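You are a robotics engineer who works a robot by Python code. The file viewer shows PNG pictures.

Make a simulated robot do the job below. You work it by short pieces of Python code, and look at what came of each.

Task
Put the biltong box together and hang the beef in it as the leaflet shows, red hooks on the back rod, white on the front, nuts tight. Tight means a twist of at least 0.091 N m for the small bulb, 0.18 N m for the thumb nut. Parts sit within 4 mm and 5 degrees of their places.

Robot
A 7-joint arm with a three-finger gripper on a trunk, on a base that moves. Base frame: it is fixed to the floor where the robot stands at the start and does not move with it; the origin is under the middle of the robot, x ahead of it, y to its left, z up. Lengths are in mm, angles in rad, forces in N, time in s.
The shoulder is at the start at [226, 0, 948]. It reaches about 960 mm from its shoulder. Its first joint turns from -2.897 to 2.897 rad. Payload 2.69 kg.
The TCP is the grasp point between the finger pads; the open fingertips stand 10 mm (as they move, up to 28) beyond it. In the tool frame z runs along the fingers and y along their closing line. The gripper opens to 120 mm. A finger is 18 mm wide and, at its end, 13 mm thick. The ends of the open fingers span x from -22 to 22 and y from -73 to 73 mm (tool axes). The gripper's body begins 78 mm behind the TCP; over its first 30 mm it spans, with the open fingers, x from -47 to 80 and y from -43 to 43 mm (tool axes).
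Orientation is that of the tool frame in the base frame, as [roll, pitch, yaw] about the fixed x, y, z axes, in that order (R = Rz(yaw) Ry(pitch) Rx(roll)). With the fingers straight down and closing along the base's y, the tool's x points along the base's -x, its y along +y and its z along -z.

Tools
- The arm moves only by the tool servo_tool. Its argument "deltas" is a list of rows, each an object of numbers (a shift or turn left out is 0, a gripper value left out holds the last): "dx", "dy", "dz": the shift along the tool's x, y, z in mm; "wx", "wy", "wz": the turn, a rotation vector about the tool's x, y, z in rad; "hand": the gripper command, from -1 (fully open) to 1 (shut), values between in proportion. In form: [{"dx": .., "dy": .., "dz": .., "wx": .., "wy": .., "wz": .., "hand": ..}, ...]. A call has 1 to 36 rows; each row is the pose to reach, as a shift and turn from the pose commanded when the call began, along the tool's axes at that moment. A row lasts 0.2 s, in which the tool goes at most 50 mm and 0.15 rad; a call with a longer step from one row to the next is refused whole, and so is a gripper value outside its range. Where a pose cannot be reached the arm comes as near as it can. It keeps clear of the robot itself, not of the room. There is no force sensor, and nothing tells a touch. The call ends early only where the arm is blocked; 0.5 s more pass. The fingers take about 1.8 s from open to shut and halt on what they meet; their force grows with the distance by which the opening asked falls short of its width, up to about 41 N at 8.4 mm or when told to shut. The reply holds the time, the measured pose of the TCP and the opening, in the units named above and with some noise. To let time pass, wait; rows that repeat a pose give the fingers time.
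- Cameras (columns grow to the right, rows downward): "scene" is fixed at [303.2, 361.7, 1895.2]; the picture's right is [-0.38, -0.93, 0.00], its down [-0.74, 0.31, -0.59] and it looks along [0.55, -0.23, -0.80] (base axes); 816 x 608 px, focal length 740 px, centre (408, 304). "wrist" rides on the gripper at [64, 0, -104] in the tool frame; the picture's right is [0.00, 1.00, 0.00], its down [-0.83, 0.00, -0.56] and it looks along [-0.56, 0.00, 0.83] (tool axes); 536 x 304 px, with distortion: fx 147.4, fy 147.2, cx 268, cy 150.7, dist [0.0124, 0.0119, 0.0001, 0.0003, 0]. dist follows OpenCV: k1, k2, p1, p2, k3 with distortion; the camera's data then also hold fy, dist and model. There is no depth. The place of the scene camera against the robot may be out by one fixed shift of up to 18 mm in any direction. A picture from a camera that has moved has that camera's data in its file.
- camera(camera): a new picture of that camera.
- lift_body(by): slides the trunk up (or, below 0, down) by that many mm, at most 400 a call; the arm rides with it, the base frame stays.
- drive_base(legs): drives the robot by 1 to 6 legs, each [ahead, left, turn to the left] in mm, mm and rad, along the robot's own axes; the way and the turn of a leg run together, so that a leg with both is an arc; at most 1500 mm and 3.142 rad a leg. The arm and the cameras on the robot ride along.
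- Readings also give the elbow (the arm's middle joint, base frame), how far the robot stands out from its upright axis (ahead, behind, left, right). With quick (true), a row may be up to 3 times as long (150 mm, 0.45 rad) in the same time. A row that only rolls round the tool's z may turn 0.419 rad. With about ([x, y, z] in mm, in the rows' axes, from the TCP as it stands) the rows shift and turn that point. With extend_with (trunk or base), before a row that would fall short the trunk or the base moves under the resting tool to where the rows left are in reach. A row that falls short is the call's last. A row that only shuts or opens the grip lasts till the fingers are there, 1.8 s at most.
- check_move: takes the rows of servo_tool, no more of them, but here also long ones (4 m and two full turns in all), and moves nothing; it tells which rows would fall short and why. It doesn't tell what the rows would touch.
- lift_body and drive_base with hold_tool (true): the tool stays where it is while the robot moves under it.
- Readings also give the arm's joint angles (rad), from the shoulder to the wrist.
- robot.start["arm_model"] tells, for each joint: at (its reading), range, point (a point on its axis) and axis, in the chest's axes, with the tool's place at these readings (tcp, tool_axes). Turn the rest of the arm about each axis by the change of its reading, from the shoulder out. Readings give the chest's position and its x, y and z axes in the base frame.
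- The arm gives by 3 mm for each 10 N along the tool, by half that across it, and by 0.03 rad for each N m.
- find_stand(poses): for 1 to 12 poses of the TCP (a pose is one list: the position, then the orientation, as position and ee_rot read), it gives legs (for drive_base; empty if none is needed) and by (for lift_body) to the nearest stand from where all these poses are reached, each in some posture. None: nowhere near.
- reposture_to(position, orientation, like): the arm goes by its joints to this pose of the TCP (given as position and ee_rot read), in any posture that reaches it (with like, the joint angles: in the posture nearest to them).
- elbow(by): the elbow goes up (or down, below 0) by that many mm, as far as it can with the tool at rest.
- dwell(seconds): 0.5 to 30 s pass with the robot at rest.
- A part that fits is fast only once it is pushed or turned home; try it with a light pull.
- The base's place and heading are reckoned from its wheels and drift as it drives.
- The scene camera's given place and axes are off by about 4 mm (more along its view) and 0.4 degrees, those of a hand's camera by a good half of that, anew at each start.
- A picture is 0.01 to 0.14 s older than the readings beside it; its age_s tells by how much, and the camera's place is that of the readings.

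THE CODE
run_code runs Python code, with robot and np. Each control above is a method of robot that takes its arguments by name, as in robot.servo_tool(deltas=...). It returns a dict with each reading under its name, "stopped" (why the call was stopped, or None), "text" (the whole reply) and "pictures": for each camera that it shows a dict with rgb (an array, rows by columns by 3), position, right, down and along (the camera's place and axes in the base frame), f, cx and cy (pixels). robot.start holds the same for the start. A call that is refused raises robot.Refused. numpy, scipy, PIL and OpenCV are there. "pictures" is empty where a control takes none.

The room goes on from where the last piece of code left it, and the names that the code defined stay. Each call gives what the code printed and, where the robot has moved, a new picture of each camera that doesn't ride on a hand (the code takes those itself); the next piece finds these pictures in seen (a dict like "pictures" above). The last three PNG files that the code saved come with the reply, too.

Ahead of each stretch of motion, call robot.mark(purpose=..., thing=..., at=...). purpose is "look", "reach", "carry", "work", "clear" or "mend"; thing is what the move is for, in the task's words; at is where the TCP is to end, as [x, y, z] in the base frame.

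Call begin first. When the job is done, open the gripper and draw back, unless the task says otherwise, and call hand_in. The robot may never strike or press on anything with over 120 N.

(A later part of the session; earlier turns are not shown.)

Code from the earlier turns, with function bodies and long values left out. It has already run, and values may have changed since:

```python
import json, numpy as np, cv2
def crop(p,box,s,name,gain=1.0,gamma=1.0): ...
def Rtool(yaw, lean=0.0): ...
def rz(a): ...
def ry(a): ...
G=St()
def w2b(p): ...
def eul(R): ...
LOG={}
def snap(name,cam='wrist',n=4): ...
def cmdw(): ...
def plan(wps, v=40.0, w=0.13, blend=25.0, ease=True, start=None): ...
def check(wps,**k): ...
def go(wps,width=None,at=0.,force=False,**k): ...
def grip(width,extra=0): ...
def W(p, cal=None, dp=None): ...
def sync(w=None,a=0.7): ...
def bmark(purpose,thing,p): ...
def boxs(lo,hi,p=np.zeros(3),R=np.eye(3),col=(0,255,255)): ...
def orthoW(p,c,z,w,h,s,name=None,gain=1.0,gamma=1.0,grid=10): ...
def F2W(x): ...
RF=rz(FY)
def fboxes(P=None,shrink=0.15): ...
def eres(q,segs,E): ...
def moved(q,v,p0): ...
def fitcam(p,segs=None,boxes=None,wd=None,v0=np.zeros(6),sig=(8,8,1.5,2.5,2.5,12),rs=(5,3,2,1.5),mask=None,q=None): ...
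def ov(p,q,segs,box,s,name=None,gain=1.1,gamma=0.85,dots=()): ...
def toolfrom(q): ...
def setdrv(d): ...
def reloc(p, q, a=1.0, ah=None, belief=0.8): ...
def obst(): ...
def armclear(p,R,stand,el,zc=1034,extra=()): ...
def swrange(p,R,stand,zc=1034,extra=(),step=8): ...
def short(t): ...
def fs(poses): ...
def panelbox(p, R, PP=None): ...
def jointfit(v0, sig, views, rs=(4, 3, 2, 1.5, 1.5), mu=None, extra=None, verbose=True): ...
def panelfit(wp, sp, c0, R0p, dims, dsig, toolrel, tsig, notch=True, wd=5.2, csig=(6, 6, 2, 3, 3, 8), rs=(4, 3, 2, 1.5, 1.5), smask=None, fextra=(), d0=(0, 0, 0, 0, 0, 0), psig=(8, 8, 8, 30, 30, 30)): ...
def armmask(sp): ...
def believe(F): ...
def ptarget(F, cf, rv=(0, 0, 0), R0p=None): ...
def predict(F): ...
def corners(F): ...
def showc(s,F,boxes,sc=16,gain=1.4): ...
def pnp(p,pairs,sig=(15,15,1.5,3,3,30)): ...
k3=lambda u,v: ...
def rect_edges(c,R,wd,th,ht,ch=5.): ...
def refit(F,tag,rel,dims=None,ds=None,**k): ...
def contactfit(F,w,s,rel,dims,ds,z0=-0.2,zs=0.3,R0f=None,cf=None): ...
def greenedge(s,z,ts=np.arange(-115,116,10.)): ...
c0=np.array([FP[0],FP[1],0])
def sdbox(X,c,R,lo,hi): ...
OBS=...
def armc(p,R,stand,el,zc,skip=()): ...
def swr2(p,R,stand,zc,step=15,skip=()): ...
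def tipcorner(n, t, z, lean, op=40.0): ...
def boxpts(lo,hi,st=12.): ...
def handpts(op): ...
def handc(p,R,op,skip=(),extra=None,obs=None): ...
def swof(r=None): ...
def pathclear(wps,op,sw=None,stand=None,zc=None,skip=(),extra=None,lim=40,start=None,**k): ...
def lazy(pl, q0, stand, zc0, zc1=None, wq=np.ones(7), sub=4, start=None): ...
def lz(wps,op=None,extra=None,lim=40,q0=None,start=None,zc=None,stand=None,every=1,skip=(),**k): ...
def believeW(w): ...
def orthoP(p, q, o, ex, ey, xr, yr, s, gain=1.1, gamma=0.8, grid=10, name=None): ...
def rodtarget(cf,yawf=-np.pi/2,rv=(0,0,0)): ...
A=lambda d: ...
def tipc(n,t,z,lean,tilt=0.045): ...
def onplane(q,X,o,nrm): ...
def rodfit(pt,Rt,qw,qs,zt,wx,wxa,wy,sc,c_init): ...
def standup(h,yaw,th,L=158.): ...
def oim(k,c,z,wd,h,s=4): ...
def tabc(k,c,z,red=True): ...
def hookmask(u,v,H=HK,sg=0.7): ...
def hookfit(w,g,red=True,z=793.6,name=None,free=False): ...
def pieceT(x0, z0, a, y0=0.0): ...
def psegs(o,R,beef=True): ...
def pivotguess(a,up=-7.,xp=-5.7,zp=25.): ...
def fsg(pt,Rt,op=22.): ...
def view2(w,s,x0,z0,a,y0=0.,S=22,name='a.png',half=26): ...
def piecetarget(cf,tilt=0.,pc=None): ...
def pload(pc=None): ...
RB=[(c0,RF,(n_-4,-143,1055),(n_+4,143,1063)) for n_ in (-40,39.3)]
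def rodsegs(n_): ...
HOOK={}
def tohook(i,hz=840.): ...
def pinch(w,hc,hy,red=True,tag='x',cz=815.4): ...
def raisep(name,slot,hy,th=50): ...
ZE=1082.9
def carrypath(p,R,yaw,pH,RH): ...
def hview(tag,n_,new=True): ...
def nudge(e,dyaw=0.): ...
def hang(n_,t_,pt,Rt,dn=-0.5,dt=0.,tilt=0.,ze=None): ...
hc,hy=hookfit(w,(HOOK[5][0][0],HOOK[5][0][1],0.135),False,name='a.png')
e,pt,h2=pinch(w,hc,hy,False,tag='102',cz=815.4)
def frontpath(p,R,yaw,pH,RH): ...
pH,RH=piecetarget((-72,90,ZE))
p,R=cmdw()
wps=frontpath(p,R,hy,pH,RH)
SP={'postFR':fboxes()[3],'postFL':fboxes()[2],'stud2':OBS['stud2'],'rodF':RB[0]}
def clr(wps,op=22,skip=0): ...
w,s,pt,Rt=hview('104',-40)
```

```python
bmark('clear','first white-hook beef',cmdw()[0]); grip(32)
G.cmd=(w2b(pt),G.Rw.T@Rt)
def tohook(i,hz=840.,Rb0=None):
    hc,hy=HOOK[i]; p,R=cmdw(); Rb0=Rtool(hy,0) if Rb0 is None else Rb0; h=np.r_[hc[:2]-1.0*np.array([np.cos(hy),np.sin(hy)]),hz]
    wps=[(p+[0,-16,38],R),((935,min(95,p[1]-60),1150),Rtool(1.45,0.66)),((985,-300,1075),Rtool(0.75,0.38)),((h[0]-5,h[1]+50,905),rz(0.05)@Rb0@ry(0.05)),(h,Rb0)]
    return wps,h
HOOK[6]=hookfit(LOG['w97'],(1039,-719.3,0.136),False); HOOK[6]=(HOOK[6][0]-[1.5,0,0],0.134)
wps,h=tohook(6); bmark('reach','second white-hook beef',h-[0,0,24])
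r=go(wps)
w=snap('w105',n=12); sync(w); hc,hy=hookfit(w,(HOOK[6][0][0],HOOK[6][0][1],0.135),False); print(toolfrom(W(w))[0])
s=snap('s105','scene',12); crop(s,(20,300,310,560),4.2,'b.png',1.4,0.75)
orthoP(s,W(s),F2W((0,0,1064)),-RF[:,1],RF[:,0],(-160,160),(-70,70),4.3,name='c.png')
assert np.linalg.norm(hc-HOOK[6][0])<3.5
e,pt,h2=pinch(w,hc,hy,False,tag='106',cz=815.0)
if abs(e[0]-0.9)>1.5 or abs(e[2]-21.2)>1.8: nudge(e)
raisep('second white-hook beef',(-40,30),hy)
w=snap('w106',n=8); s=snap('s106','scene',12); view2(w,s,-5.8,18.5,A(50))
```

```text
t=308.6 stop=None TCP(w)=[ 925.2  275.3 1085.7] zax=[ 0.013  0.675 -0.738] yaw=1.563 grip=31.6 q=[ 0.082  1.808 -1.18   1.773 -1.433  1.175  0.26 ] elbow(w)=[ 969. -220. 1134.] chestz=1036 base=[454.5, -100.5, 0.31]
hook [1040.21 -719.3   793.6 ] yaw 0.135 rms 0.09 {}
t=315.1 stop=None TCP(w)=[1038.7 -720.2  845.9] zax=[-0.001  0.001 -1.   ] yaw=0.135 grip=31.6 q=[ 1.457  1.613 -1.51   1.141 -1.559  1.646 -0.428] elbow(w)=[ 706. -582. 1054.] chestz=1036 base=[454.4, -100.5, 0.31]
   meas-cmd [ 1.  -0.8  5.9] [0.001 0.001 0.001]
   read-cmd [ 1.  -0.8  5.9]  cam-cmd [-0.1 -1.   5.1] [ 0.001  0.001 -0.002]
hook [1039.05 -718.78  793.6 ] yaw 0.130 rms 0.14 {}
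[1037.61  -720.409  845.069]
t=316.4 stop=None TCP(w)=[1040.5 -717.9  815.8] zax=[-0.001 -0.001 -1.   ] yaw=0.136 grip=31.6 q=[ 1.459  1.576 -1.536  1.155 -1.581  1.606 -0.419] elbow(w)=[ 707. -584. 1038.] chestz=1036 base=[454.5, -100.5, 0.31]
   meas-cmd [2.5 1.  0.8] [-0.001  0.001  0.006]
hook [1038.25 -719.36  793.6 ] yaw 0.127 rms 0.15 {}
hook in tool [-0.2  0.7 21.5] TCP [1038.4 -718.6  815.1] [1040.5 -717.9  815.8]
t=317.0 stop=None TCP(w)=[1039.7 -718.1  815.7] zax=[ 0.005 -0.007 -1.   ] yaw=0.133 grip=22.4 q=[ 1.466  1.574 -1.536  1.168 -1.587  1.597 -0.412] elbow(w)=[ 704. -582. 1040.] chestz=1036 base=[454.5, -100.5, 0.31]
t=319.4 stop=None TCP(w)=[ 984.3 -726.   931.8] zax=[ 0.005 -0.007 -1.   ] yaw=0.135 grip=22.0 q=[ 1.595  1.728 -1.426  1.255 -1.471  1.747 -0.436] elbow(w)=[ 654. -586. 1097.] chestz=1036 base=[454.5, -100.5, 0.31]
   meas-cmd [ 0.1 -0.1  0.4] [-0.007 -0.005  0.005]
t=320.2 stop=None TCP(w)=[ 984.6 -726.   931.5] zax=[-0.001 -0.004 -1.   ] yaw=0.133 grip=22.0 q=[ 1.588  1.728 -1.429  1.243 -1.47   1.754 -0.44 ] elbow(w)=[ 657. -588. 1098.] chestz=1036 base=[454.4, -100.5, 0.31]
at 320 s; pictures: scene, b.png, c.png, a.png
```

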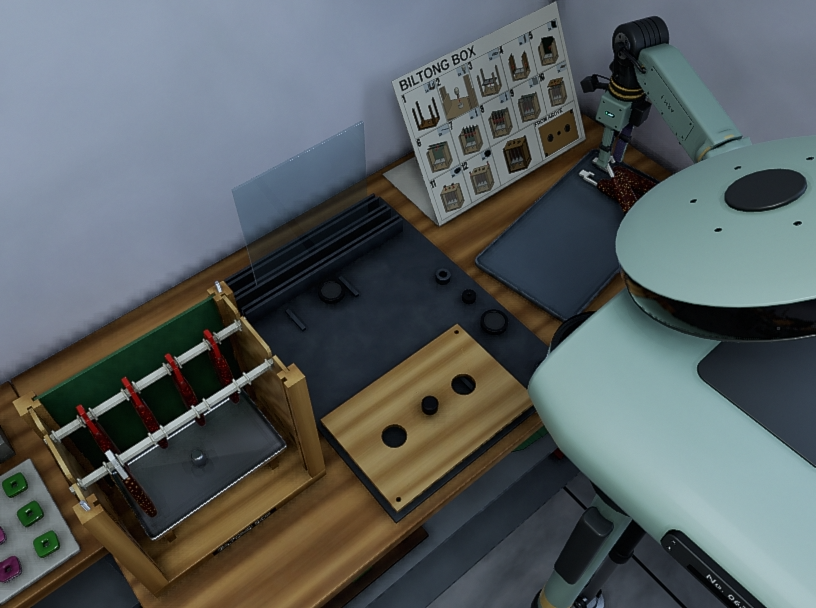

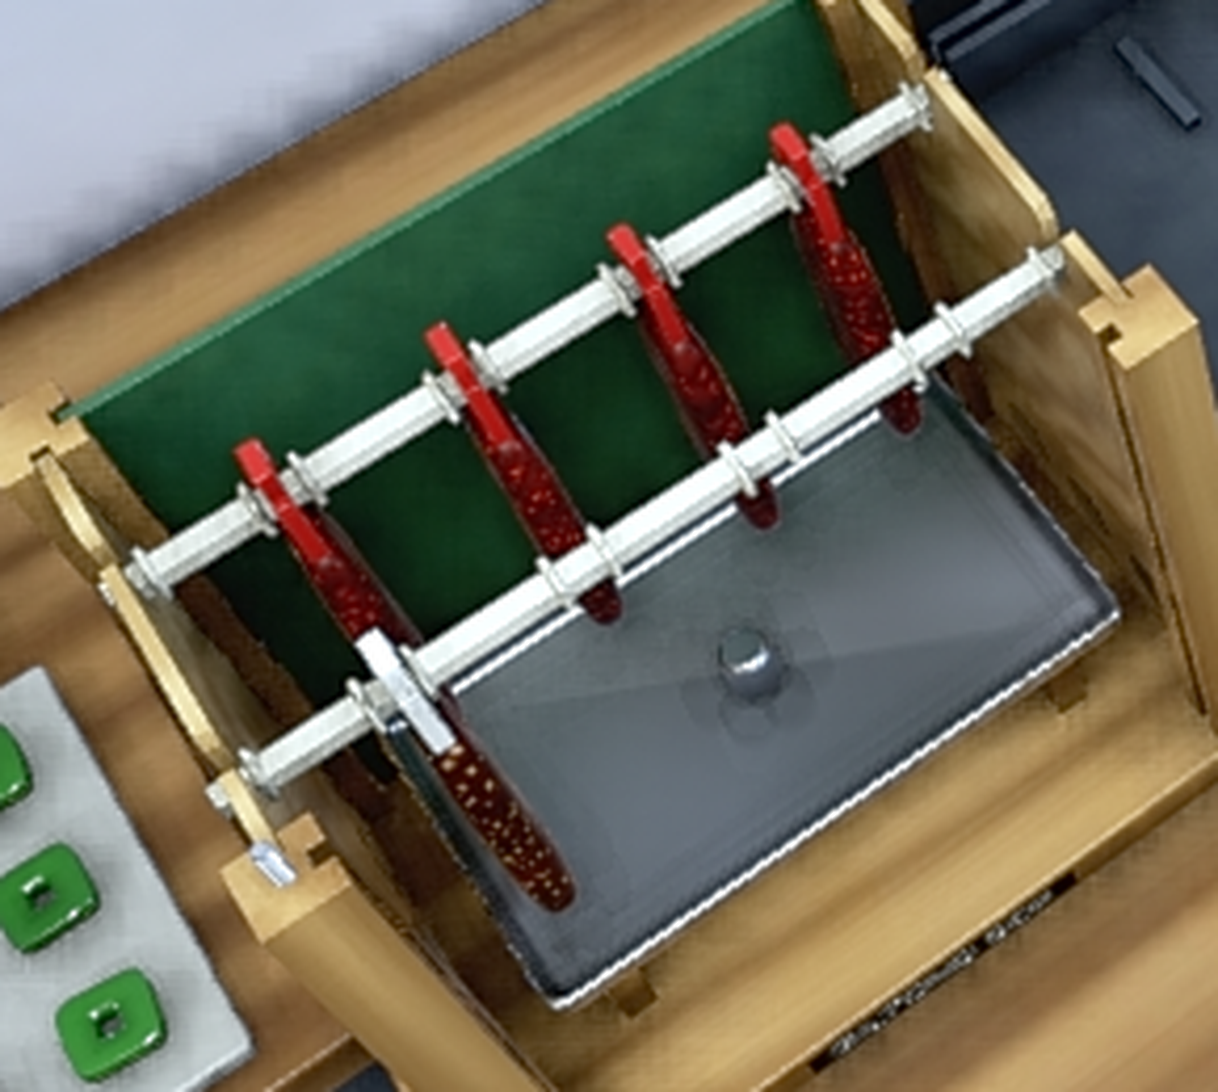

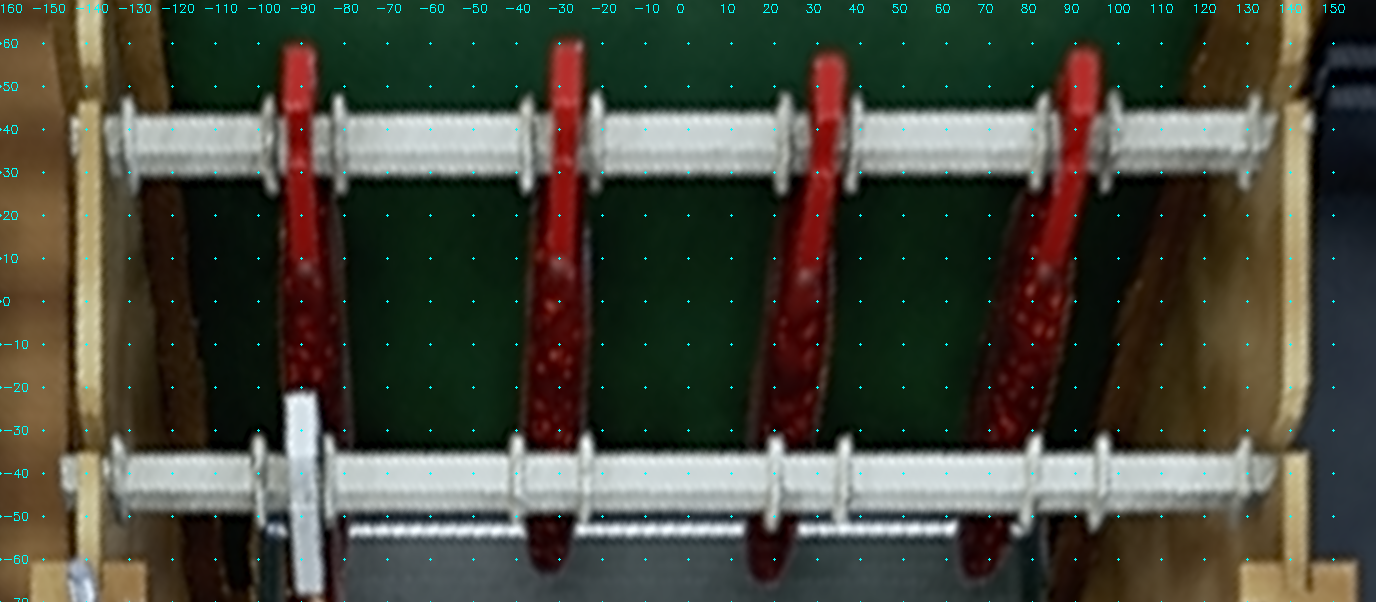

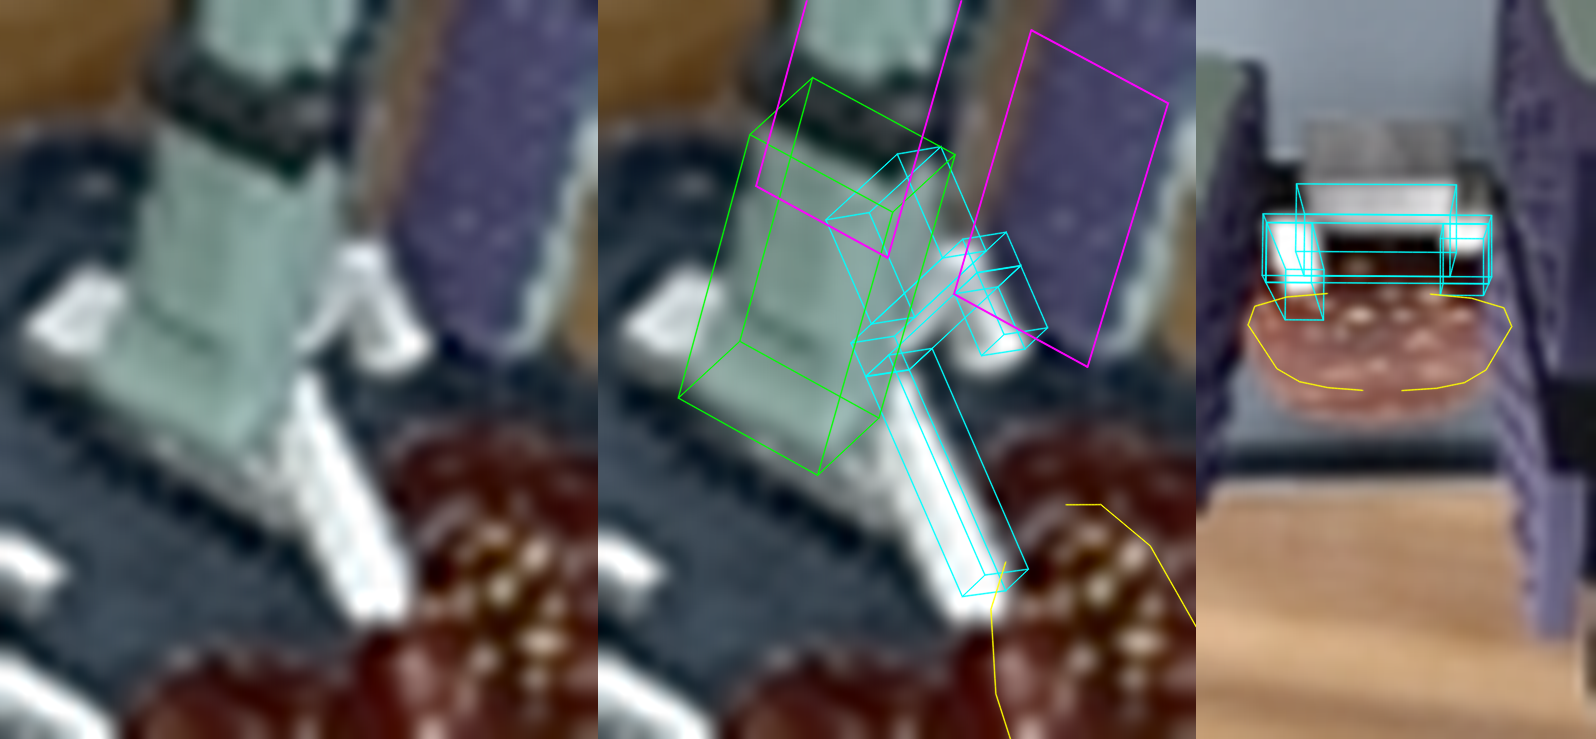

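```python
G.pc=(-2.9,22.9,A(48),0.); ZE=1084.0
def rodsegs(n_):
    d=2.2 if n_<0 else 0; sg=boxs((n_-4,d-143,1055),(n_+4,d+143,1063),c0,RF,(255,128,0))
    for t_ in (-131,-98,-82,-38,-22,22,38,82,98,131): sg+=boxs((n_-6.5,d+t_-1,1052.5),(n_+6.5,d+t_+1,1065.5),c0,RF,(255,128,0))
    return sg
pH,RH=piecetarget((-73,31.5,ZE)); p,R=cmdw(); wps=frontpath(p,R,hy,pH,RH)
clr(wps,skip=40)
r=go(wps)
w,s,pt,Rt=hview('107',-40)
```

```text
postFR 17 fing | postFL 73 fing | stud2 83 fing | rodF 6 fing
t=326.5 stop=None TCP(w)=[ 888.6  215.9 1098.9] zax=[ 0.01   0.662 -0.749] yaw=1.560 grip=22.0 q=[ 0.258  1.902 -1.124  1.963 -1.304  1.136  0.326] elbow(w)=[ 954. -279. 1170.] chestz=1036 base=[454.4, -100.5, 0.31]
   meas-cmd [-1.7  2.  -4.1] [-0.009 -0.002  0.   ]
origin [ -75.1   31.4 1077.7] tool-cmd [-2.1  0.1 -6.2] read-cmd [-1.7  2.  -4.1]
at 327 s; pictures: scene, a.png, b.png
```

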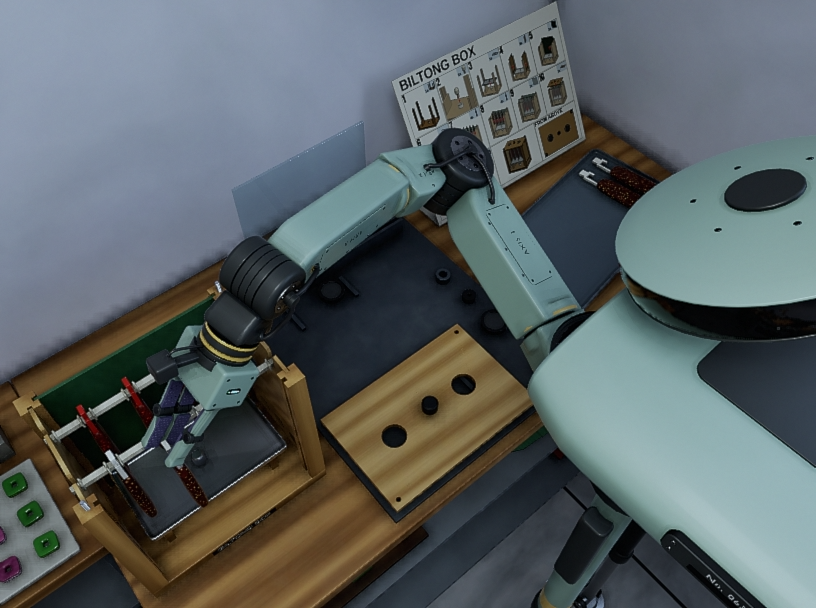

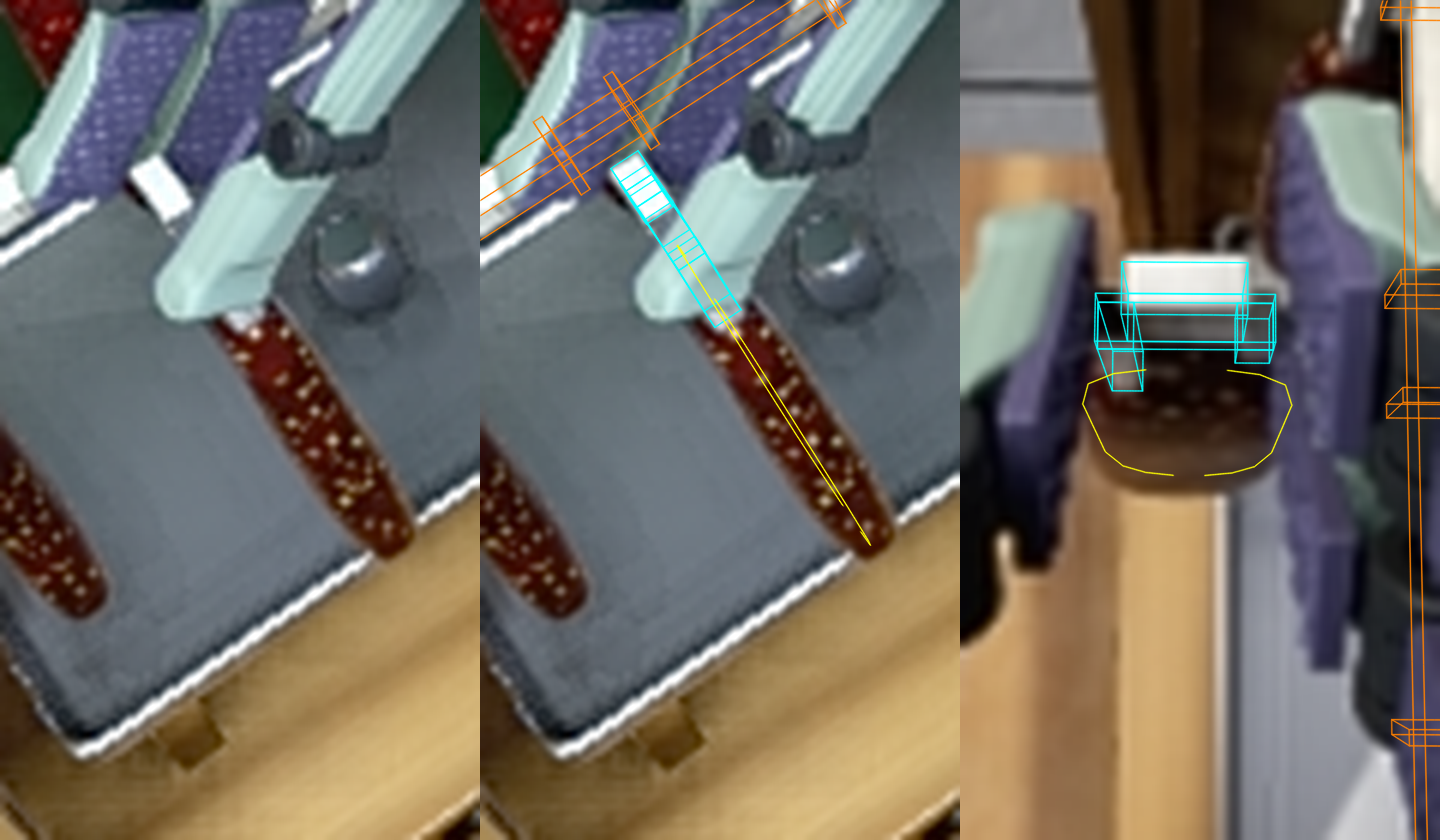

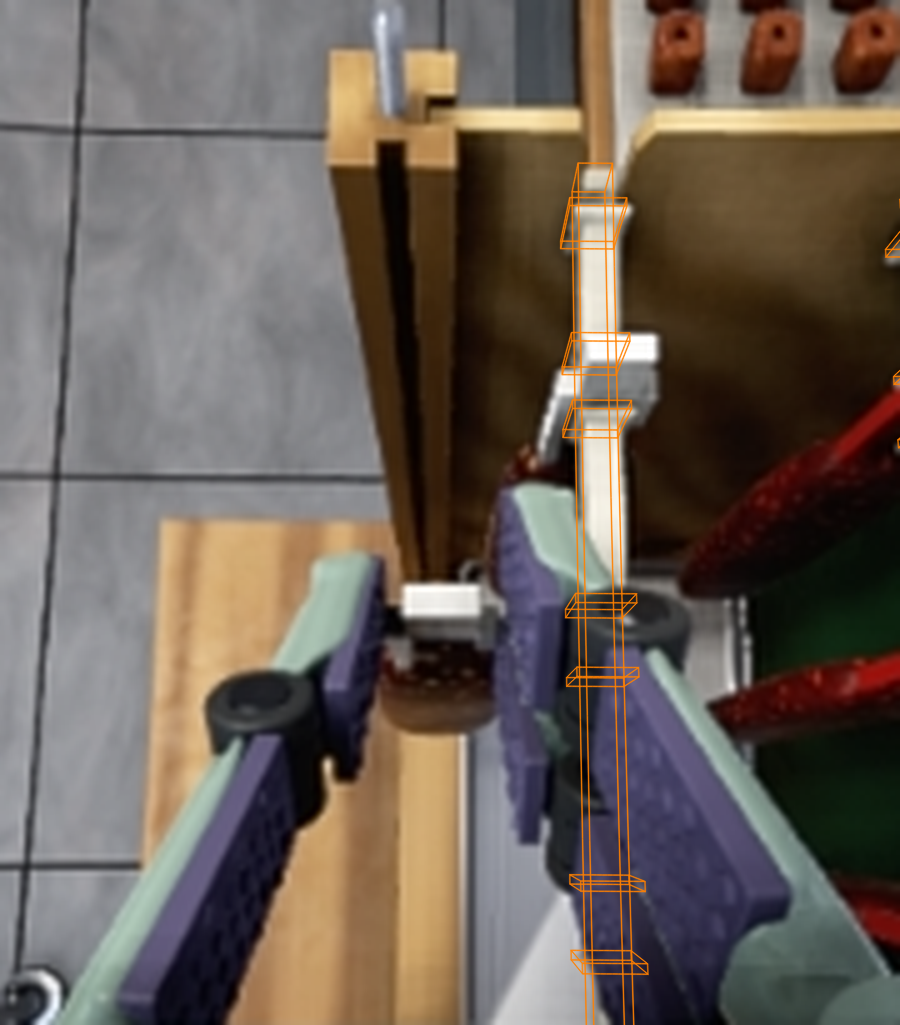

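```python
v,qw=fitcam(w,boxes=fboxes()+G.inst+RB,wd=22,sig=(2,2,2,4,4,5),rs=(3,2,1.5)); pt,Rt=toolfrom(qw); o,Rp_=pieceT(*G.pc); print((RF.T@(pt+Rt@o-c0)).round(1))
G.cmd=(w2b(pt),G.Rw.T@Rt)
r=go([piecetarget((-74.5,31.3,1083.2)),piecetarget((-68,31.3,1084.0))],v=6.,blend=2)
w,s,pt,Rt=hview('108',-40)
v,qw=fitcam(w,boxes=fboxes()+G.inst+RB,wd=22,sig=(2,2,2,4,4,5),rs=(3,2,1.5)); pt,Rt=toolfrom(qw); print((RF.T@(pt+Rt@o-c0)).round(1))
```

```text
fit [-0.73 -0.02  1.68 -1.22 -0.2   3.56] n 115 med 0.15 sd [0.58 0.55 0.51 3.36 1.76 2.02]
[ -75.9   31.2 1079.3]
t=327.6 stop=None TCP(w)=[ 896.8  213.7 1102.6] zax=[ 0.009  0.671 -0.742] yaw=1.562 grip=22.0 q=[ 0.265  1.894 -1.119  1.948 -1.3    1.136  0.302] elbow(w)=[ 957. -280. 1165.] chestz=1036 base=[454.4, -100.5, 0.31]
   meas-cmd [ 1.6  0.1 -0.4] [ 0.002 -0.003  0.002]
origin [ -67.6   32.8 1082.6] tool-cmd [ 0.4  1.4 -1.4] read-cmd [ 1.6  0.1 -0.4]
fit [ 0.13 -1.94  1.3  -0.69 -0.97  1.3 ] n 105 med 0.16 sd [0.61 0.63 0.49 3.55 1.75 2.08]
[ -67.4   30.7 1083.9]
at 328 s; pictures: scene, a.png, b.png
```

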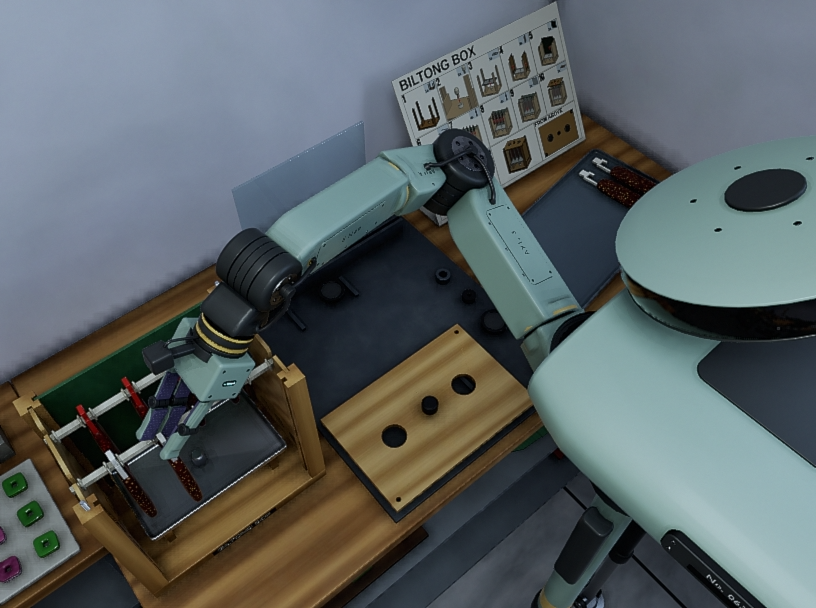

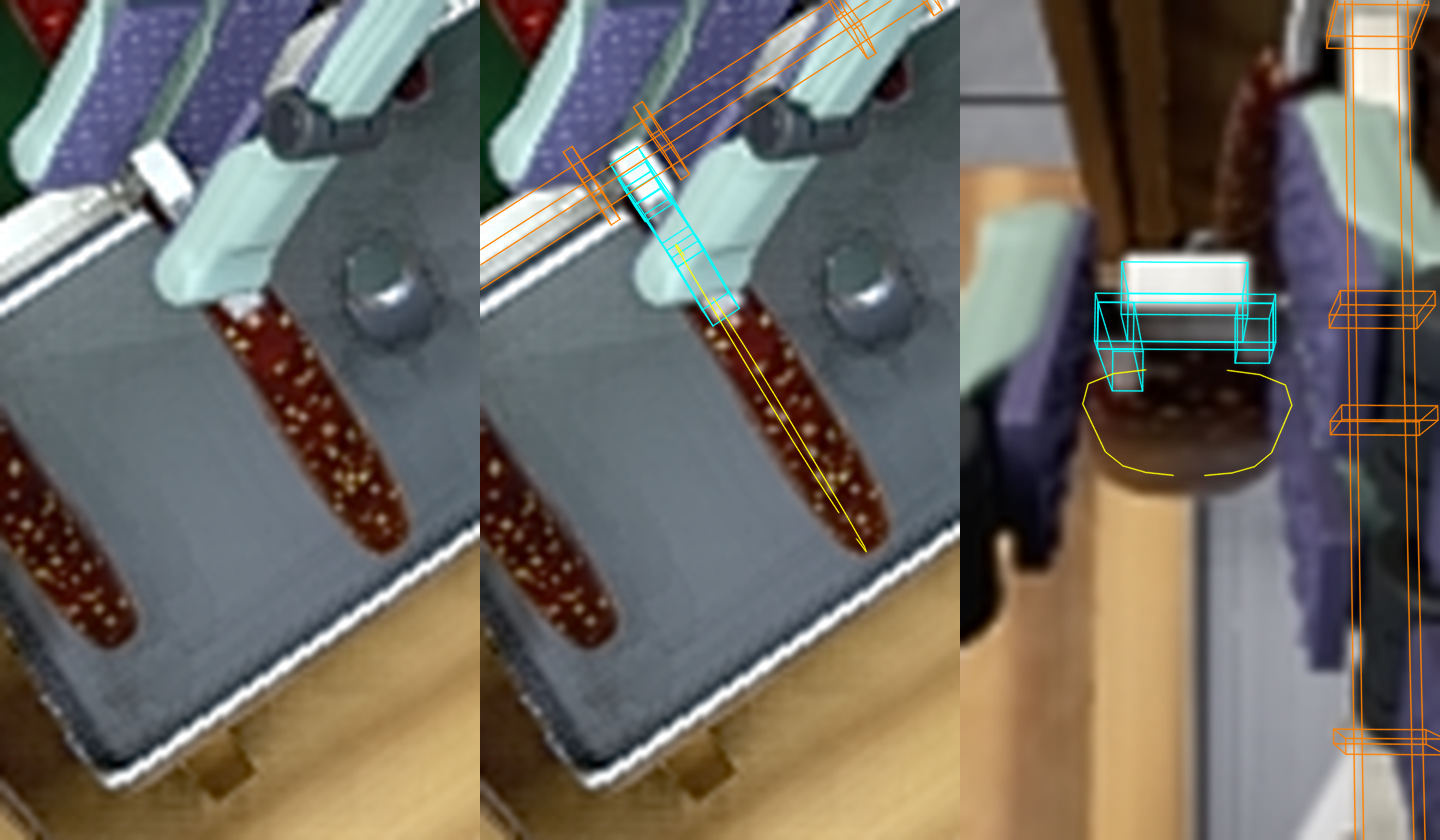

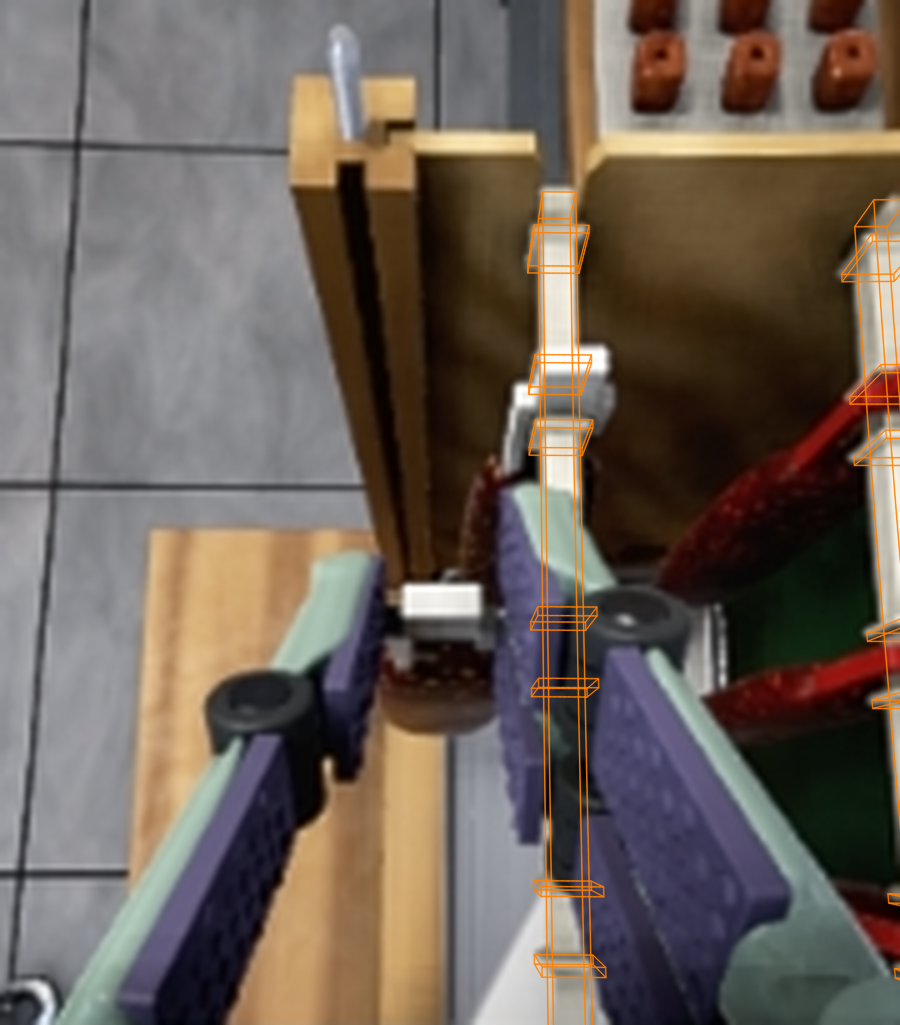

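```python
def hang(n_,t_,pt,Rt,dn=-0.5,dt=0.,tilt=0.,ze=None):
    G.cmd=(w2b(pt),G.Rw.T@Rt); t_+=dt; n_+=dn; ze=ze or ZE; o,_=pieceT(*G.pc); cur=RF.T@(pt+Rt@o-c0)
    first=min(cur[0]+(1.5 if abs(cur[2]-ze)>1.5 else 5),n_-15)
    return go([piecetarget((first,t_,ze),tilt)+(0.6,),piecetarget((n_+0.2,t_,ze),tilt),piecetarget((n_,t_,1067.3),tilt)+(0.8,)],v=10.,blend=2.5)
hang(-39.7,31.3,pt,Rt,dn=-0.5)
w,s,pt,Rt=hview('109',-40)
```

```text
t=329.4 stop=None TCP(w)=[ 924.1  215.1 1087. ] zax=[ 0.016  0.673 -0.74 ] yaw=1.554 grip=22.0 q=[ 0.274  1.859 -1.159  1.918 -1.321  1.122  0.25 ] elbow(w)=[ 961. -285. 1153.] chestz=1036 base=[454.4, -100.5, 0.31]
   meas-cmd [1.  1.9 0.7] [ 0.005 -0.003 -0.007]
origin [ -39.1   31.3 1066.9] tool-cmd [ 0.9 -0.1 -0.5] read-cmd [1.  1.9 0.7]
at 329 s; pictures: scene, a.png, b.png
```

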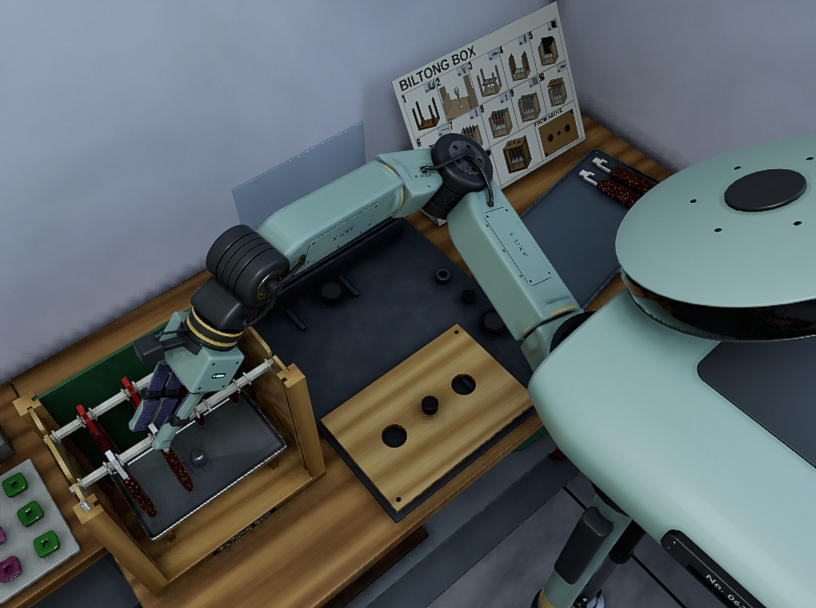

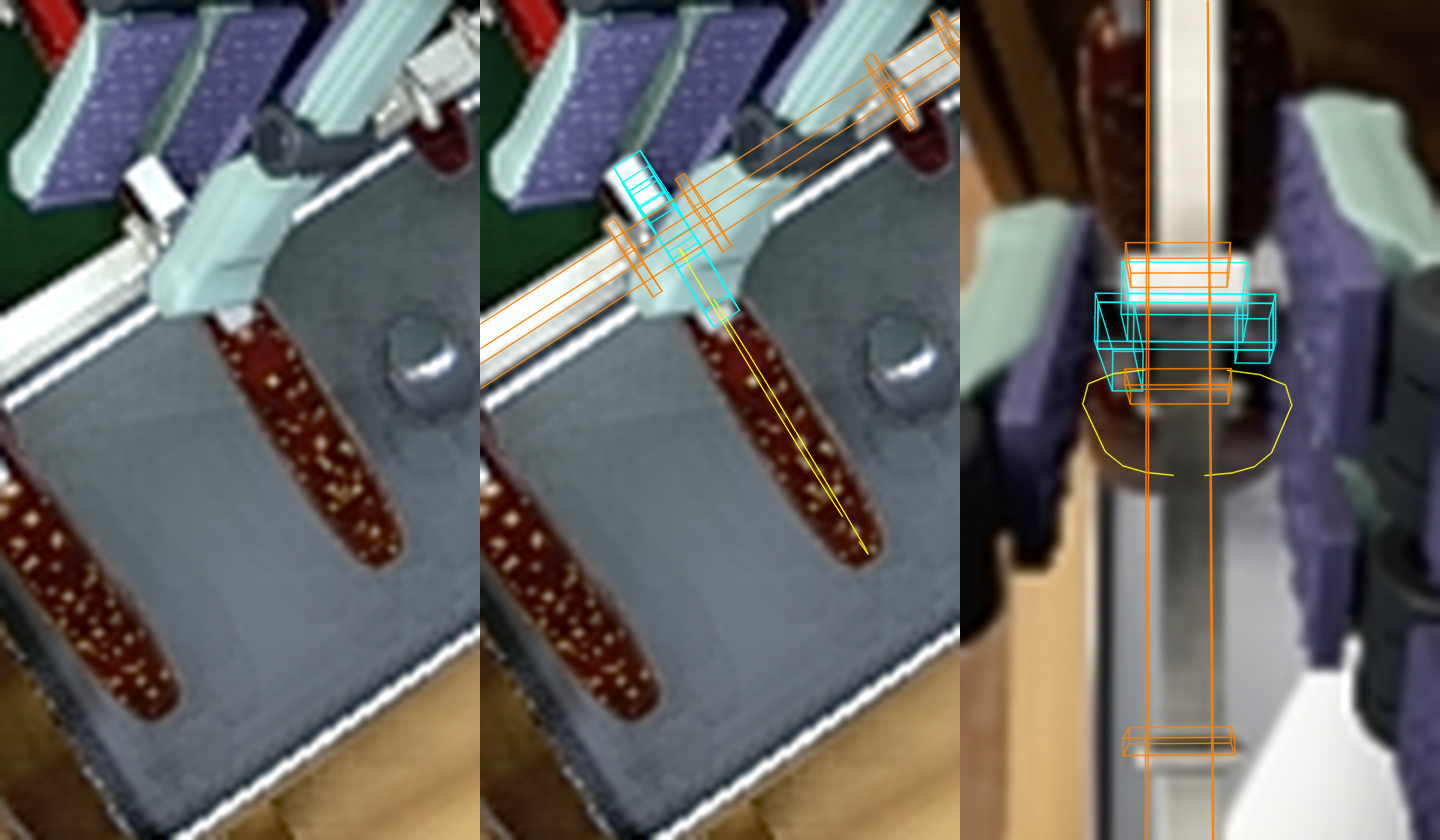

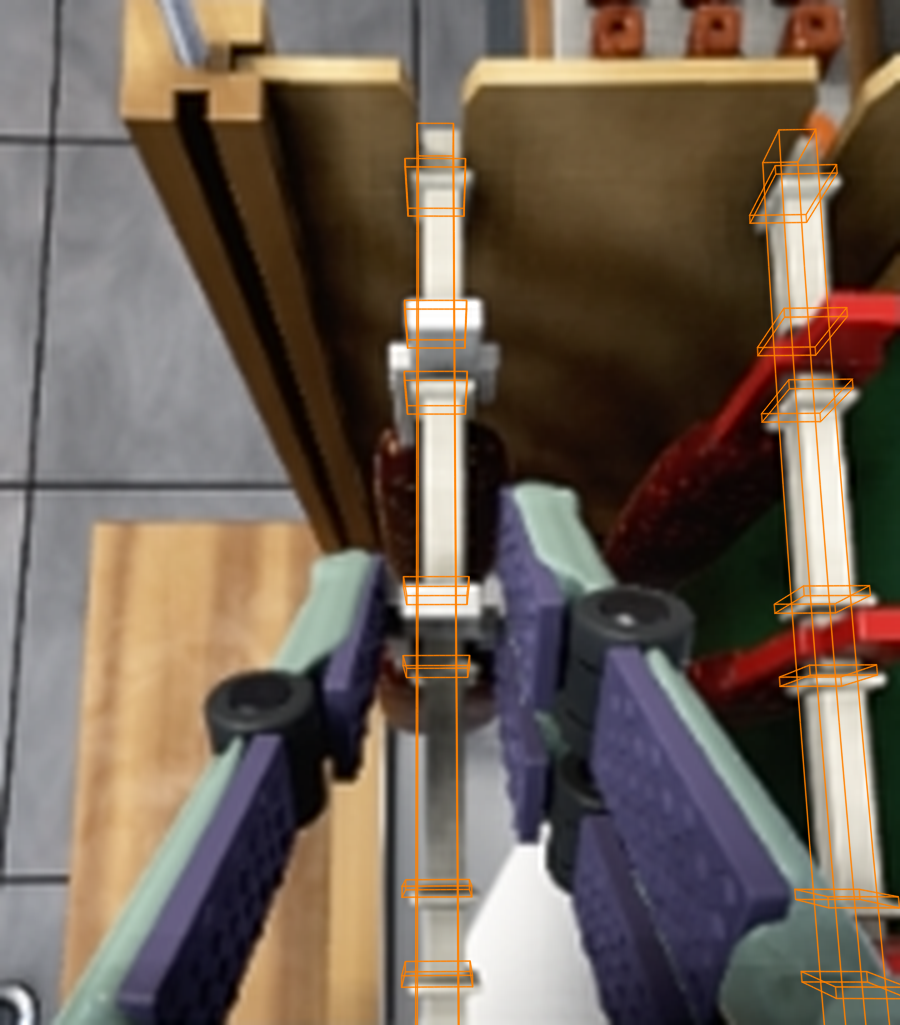

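```python
bmark('clear','second white-hook beef',cmdw()[0]); grip(32)
G.cmd=(w2b(pt),G.Rw.T@Rt)
HOOK[7]=(np.array([1046.6,-769.2,793.6]),0.132)
wps,h=tohook(7); bmark('reach','third white-hook beef',h-[0,0,24])
r=go(wps)
w=snap('w110',n=12); sync(w); hc,hy=hookfit(w,(HOOK[7][0][0],HOOK[7][0][1],0.135),False); print(toolfrom(W(w))[0])
s=snap('s110','scene',12)
orthoP(s,W(s),F2W((0,0,1064)),-RF[:,1],RF[:,0],(-160,160),(-140,70),4.3,name='c.png')
orthoW(w,(1045,-810),793.6,130,80,9,'b.png',gain=1.3,gamma=0.7,grid=10)
assert np.linalg.norm(hc-HOOK[7][0])<3.5
e,pt,h2=pinch(w,hc,hy,False,tag='111',cz=815.0)
if abs(e[0]-0.9)>1.5 or abs(e[2]-21.2)>1.8: nudge(e)
raisep('third white-hook beef',(-40,-30),hy)
w=snap('w111',n=8); s=snap('s111','scene',12); view2(w,s,-4.5,20.7,A(48.5))
```

```text
t=330.1 stop=None TCP(w)=[ 923.7  214.8 1085.6] zax=[ 0.015  0.671 -0.741] yaw=1.550 grip=31.7 q=[ 0.274  1.857 -1.159  1.92  -1.323  1.122  0.25 ] elbow(w)=[ 959. -284. 1149.] chestz=1036 base=[454.4, -100.5, 0.31]
t=336.4 stop=None TCP(w)=[1049.3 -766.4  842. ] zax=[-0.002  0.003 -1.   ] yaw=0.141 grip=31.7 q=[ 1.332  1.593 -1.485  0.831 -1.609  1.653 -0.623] elbow(w)=[ 746. -569. 1051.] chestz=1039 base=[454.4, -100.5, 0.31]
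   meas-cmd [3.6 2.9 2. ] [0.003 0.002 0.009]
   read-cmd [3.6 2.9 2. ]  cam-cmd [3.4 1.8 1.4] [0.004 0.003 0.006]
hook [1046.79 -769.81  793.6 ] yaw 0.134 rms 0.16 {}
[1048.961 -767.56   841.434]
t=337.8 stop=None TCP(w)=[1045.9 -769.3  813.6] zax=[ 0.    -0.002 -1.   ] yaw=0.134 grip=31.7 q=[ 1.346  1.557 -1.503  0.845 -1.627  1.614 -0.614] elbow(w)=[ 744. -572. 1037.] chestz=1039 base=[454.4, -100.5, 0.31]
   meas-cmd [ 0.1  0.7 -1.4] [-0.002 -0.     0.001]
hook [1045.9  -769.01  793.6 ] yaw 0.120 rms 0.14 {}
hook in tool [ 1.6  0.1 19.7] TCP [1044.3 -769.2  813.3] [1045.9 -769.3  813.6]
t=338.4 stop=None TCP(w)=[1045.9 -769.3  813.5] zax=[ 0.    -0.002 -1.   ] yaw=0.134 grip=22.5 q=[ 1.346  1.557 -1.504  0.845 -1.627  1.614 -0.614] elbow(w)=[ 744. -572. 1037.] chestz=1039 base=[454.5, -100.5, 0.31]
t=340.9 stop=None TCP(w)=[ 992.9 -777.3  930.8] zax=[ 0.002 -0.003 -1.   ] yaw=0.134 grip=22.0 q=[ 1.477  1.71  -1.426  0.956 -1.539  1.768 -0.62 ] elbow(w)=[ 697. -581. 1094.] chestz=1039 base=[454.5, -100.5, 0.31]
   meas-cmd [ 1.  -0.1 -0.6] [-0.003 -0.002  0.001]
t=341.8 stop=None TCP(w)=[ 992.9 -777.4  930.7] zax=[ 0.002 -0.003 -1.   ] yaw=0.134 grip=22.0 q=[ 1.477  1.71  -1.426  0.955 -1.539  1.768 -0.62 ] elbow(w)=[ 697. -581. 1094.] chestz=1039 base=[454.5, -100.5, 0.31]
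at 342 s; pictures: scene, c.png, b.png, a.png
```

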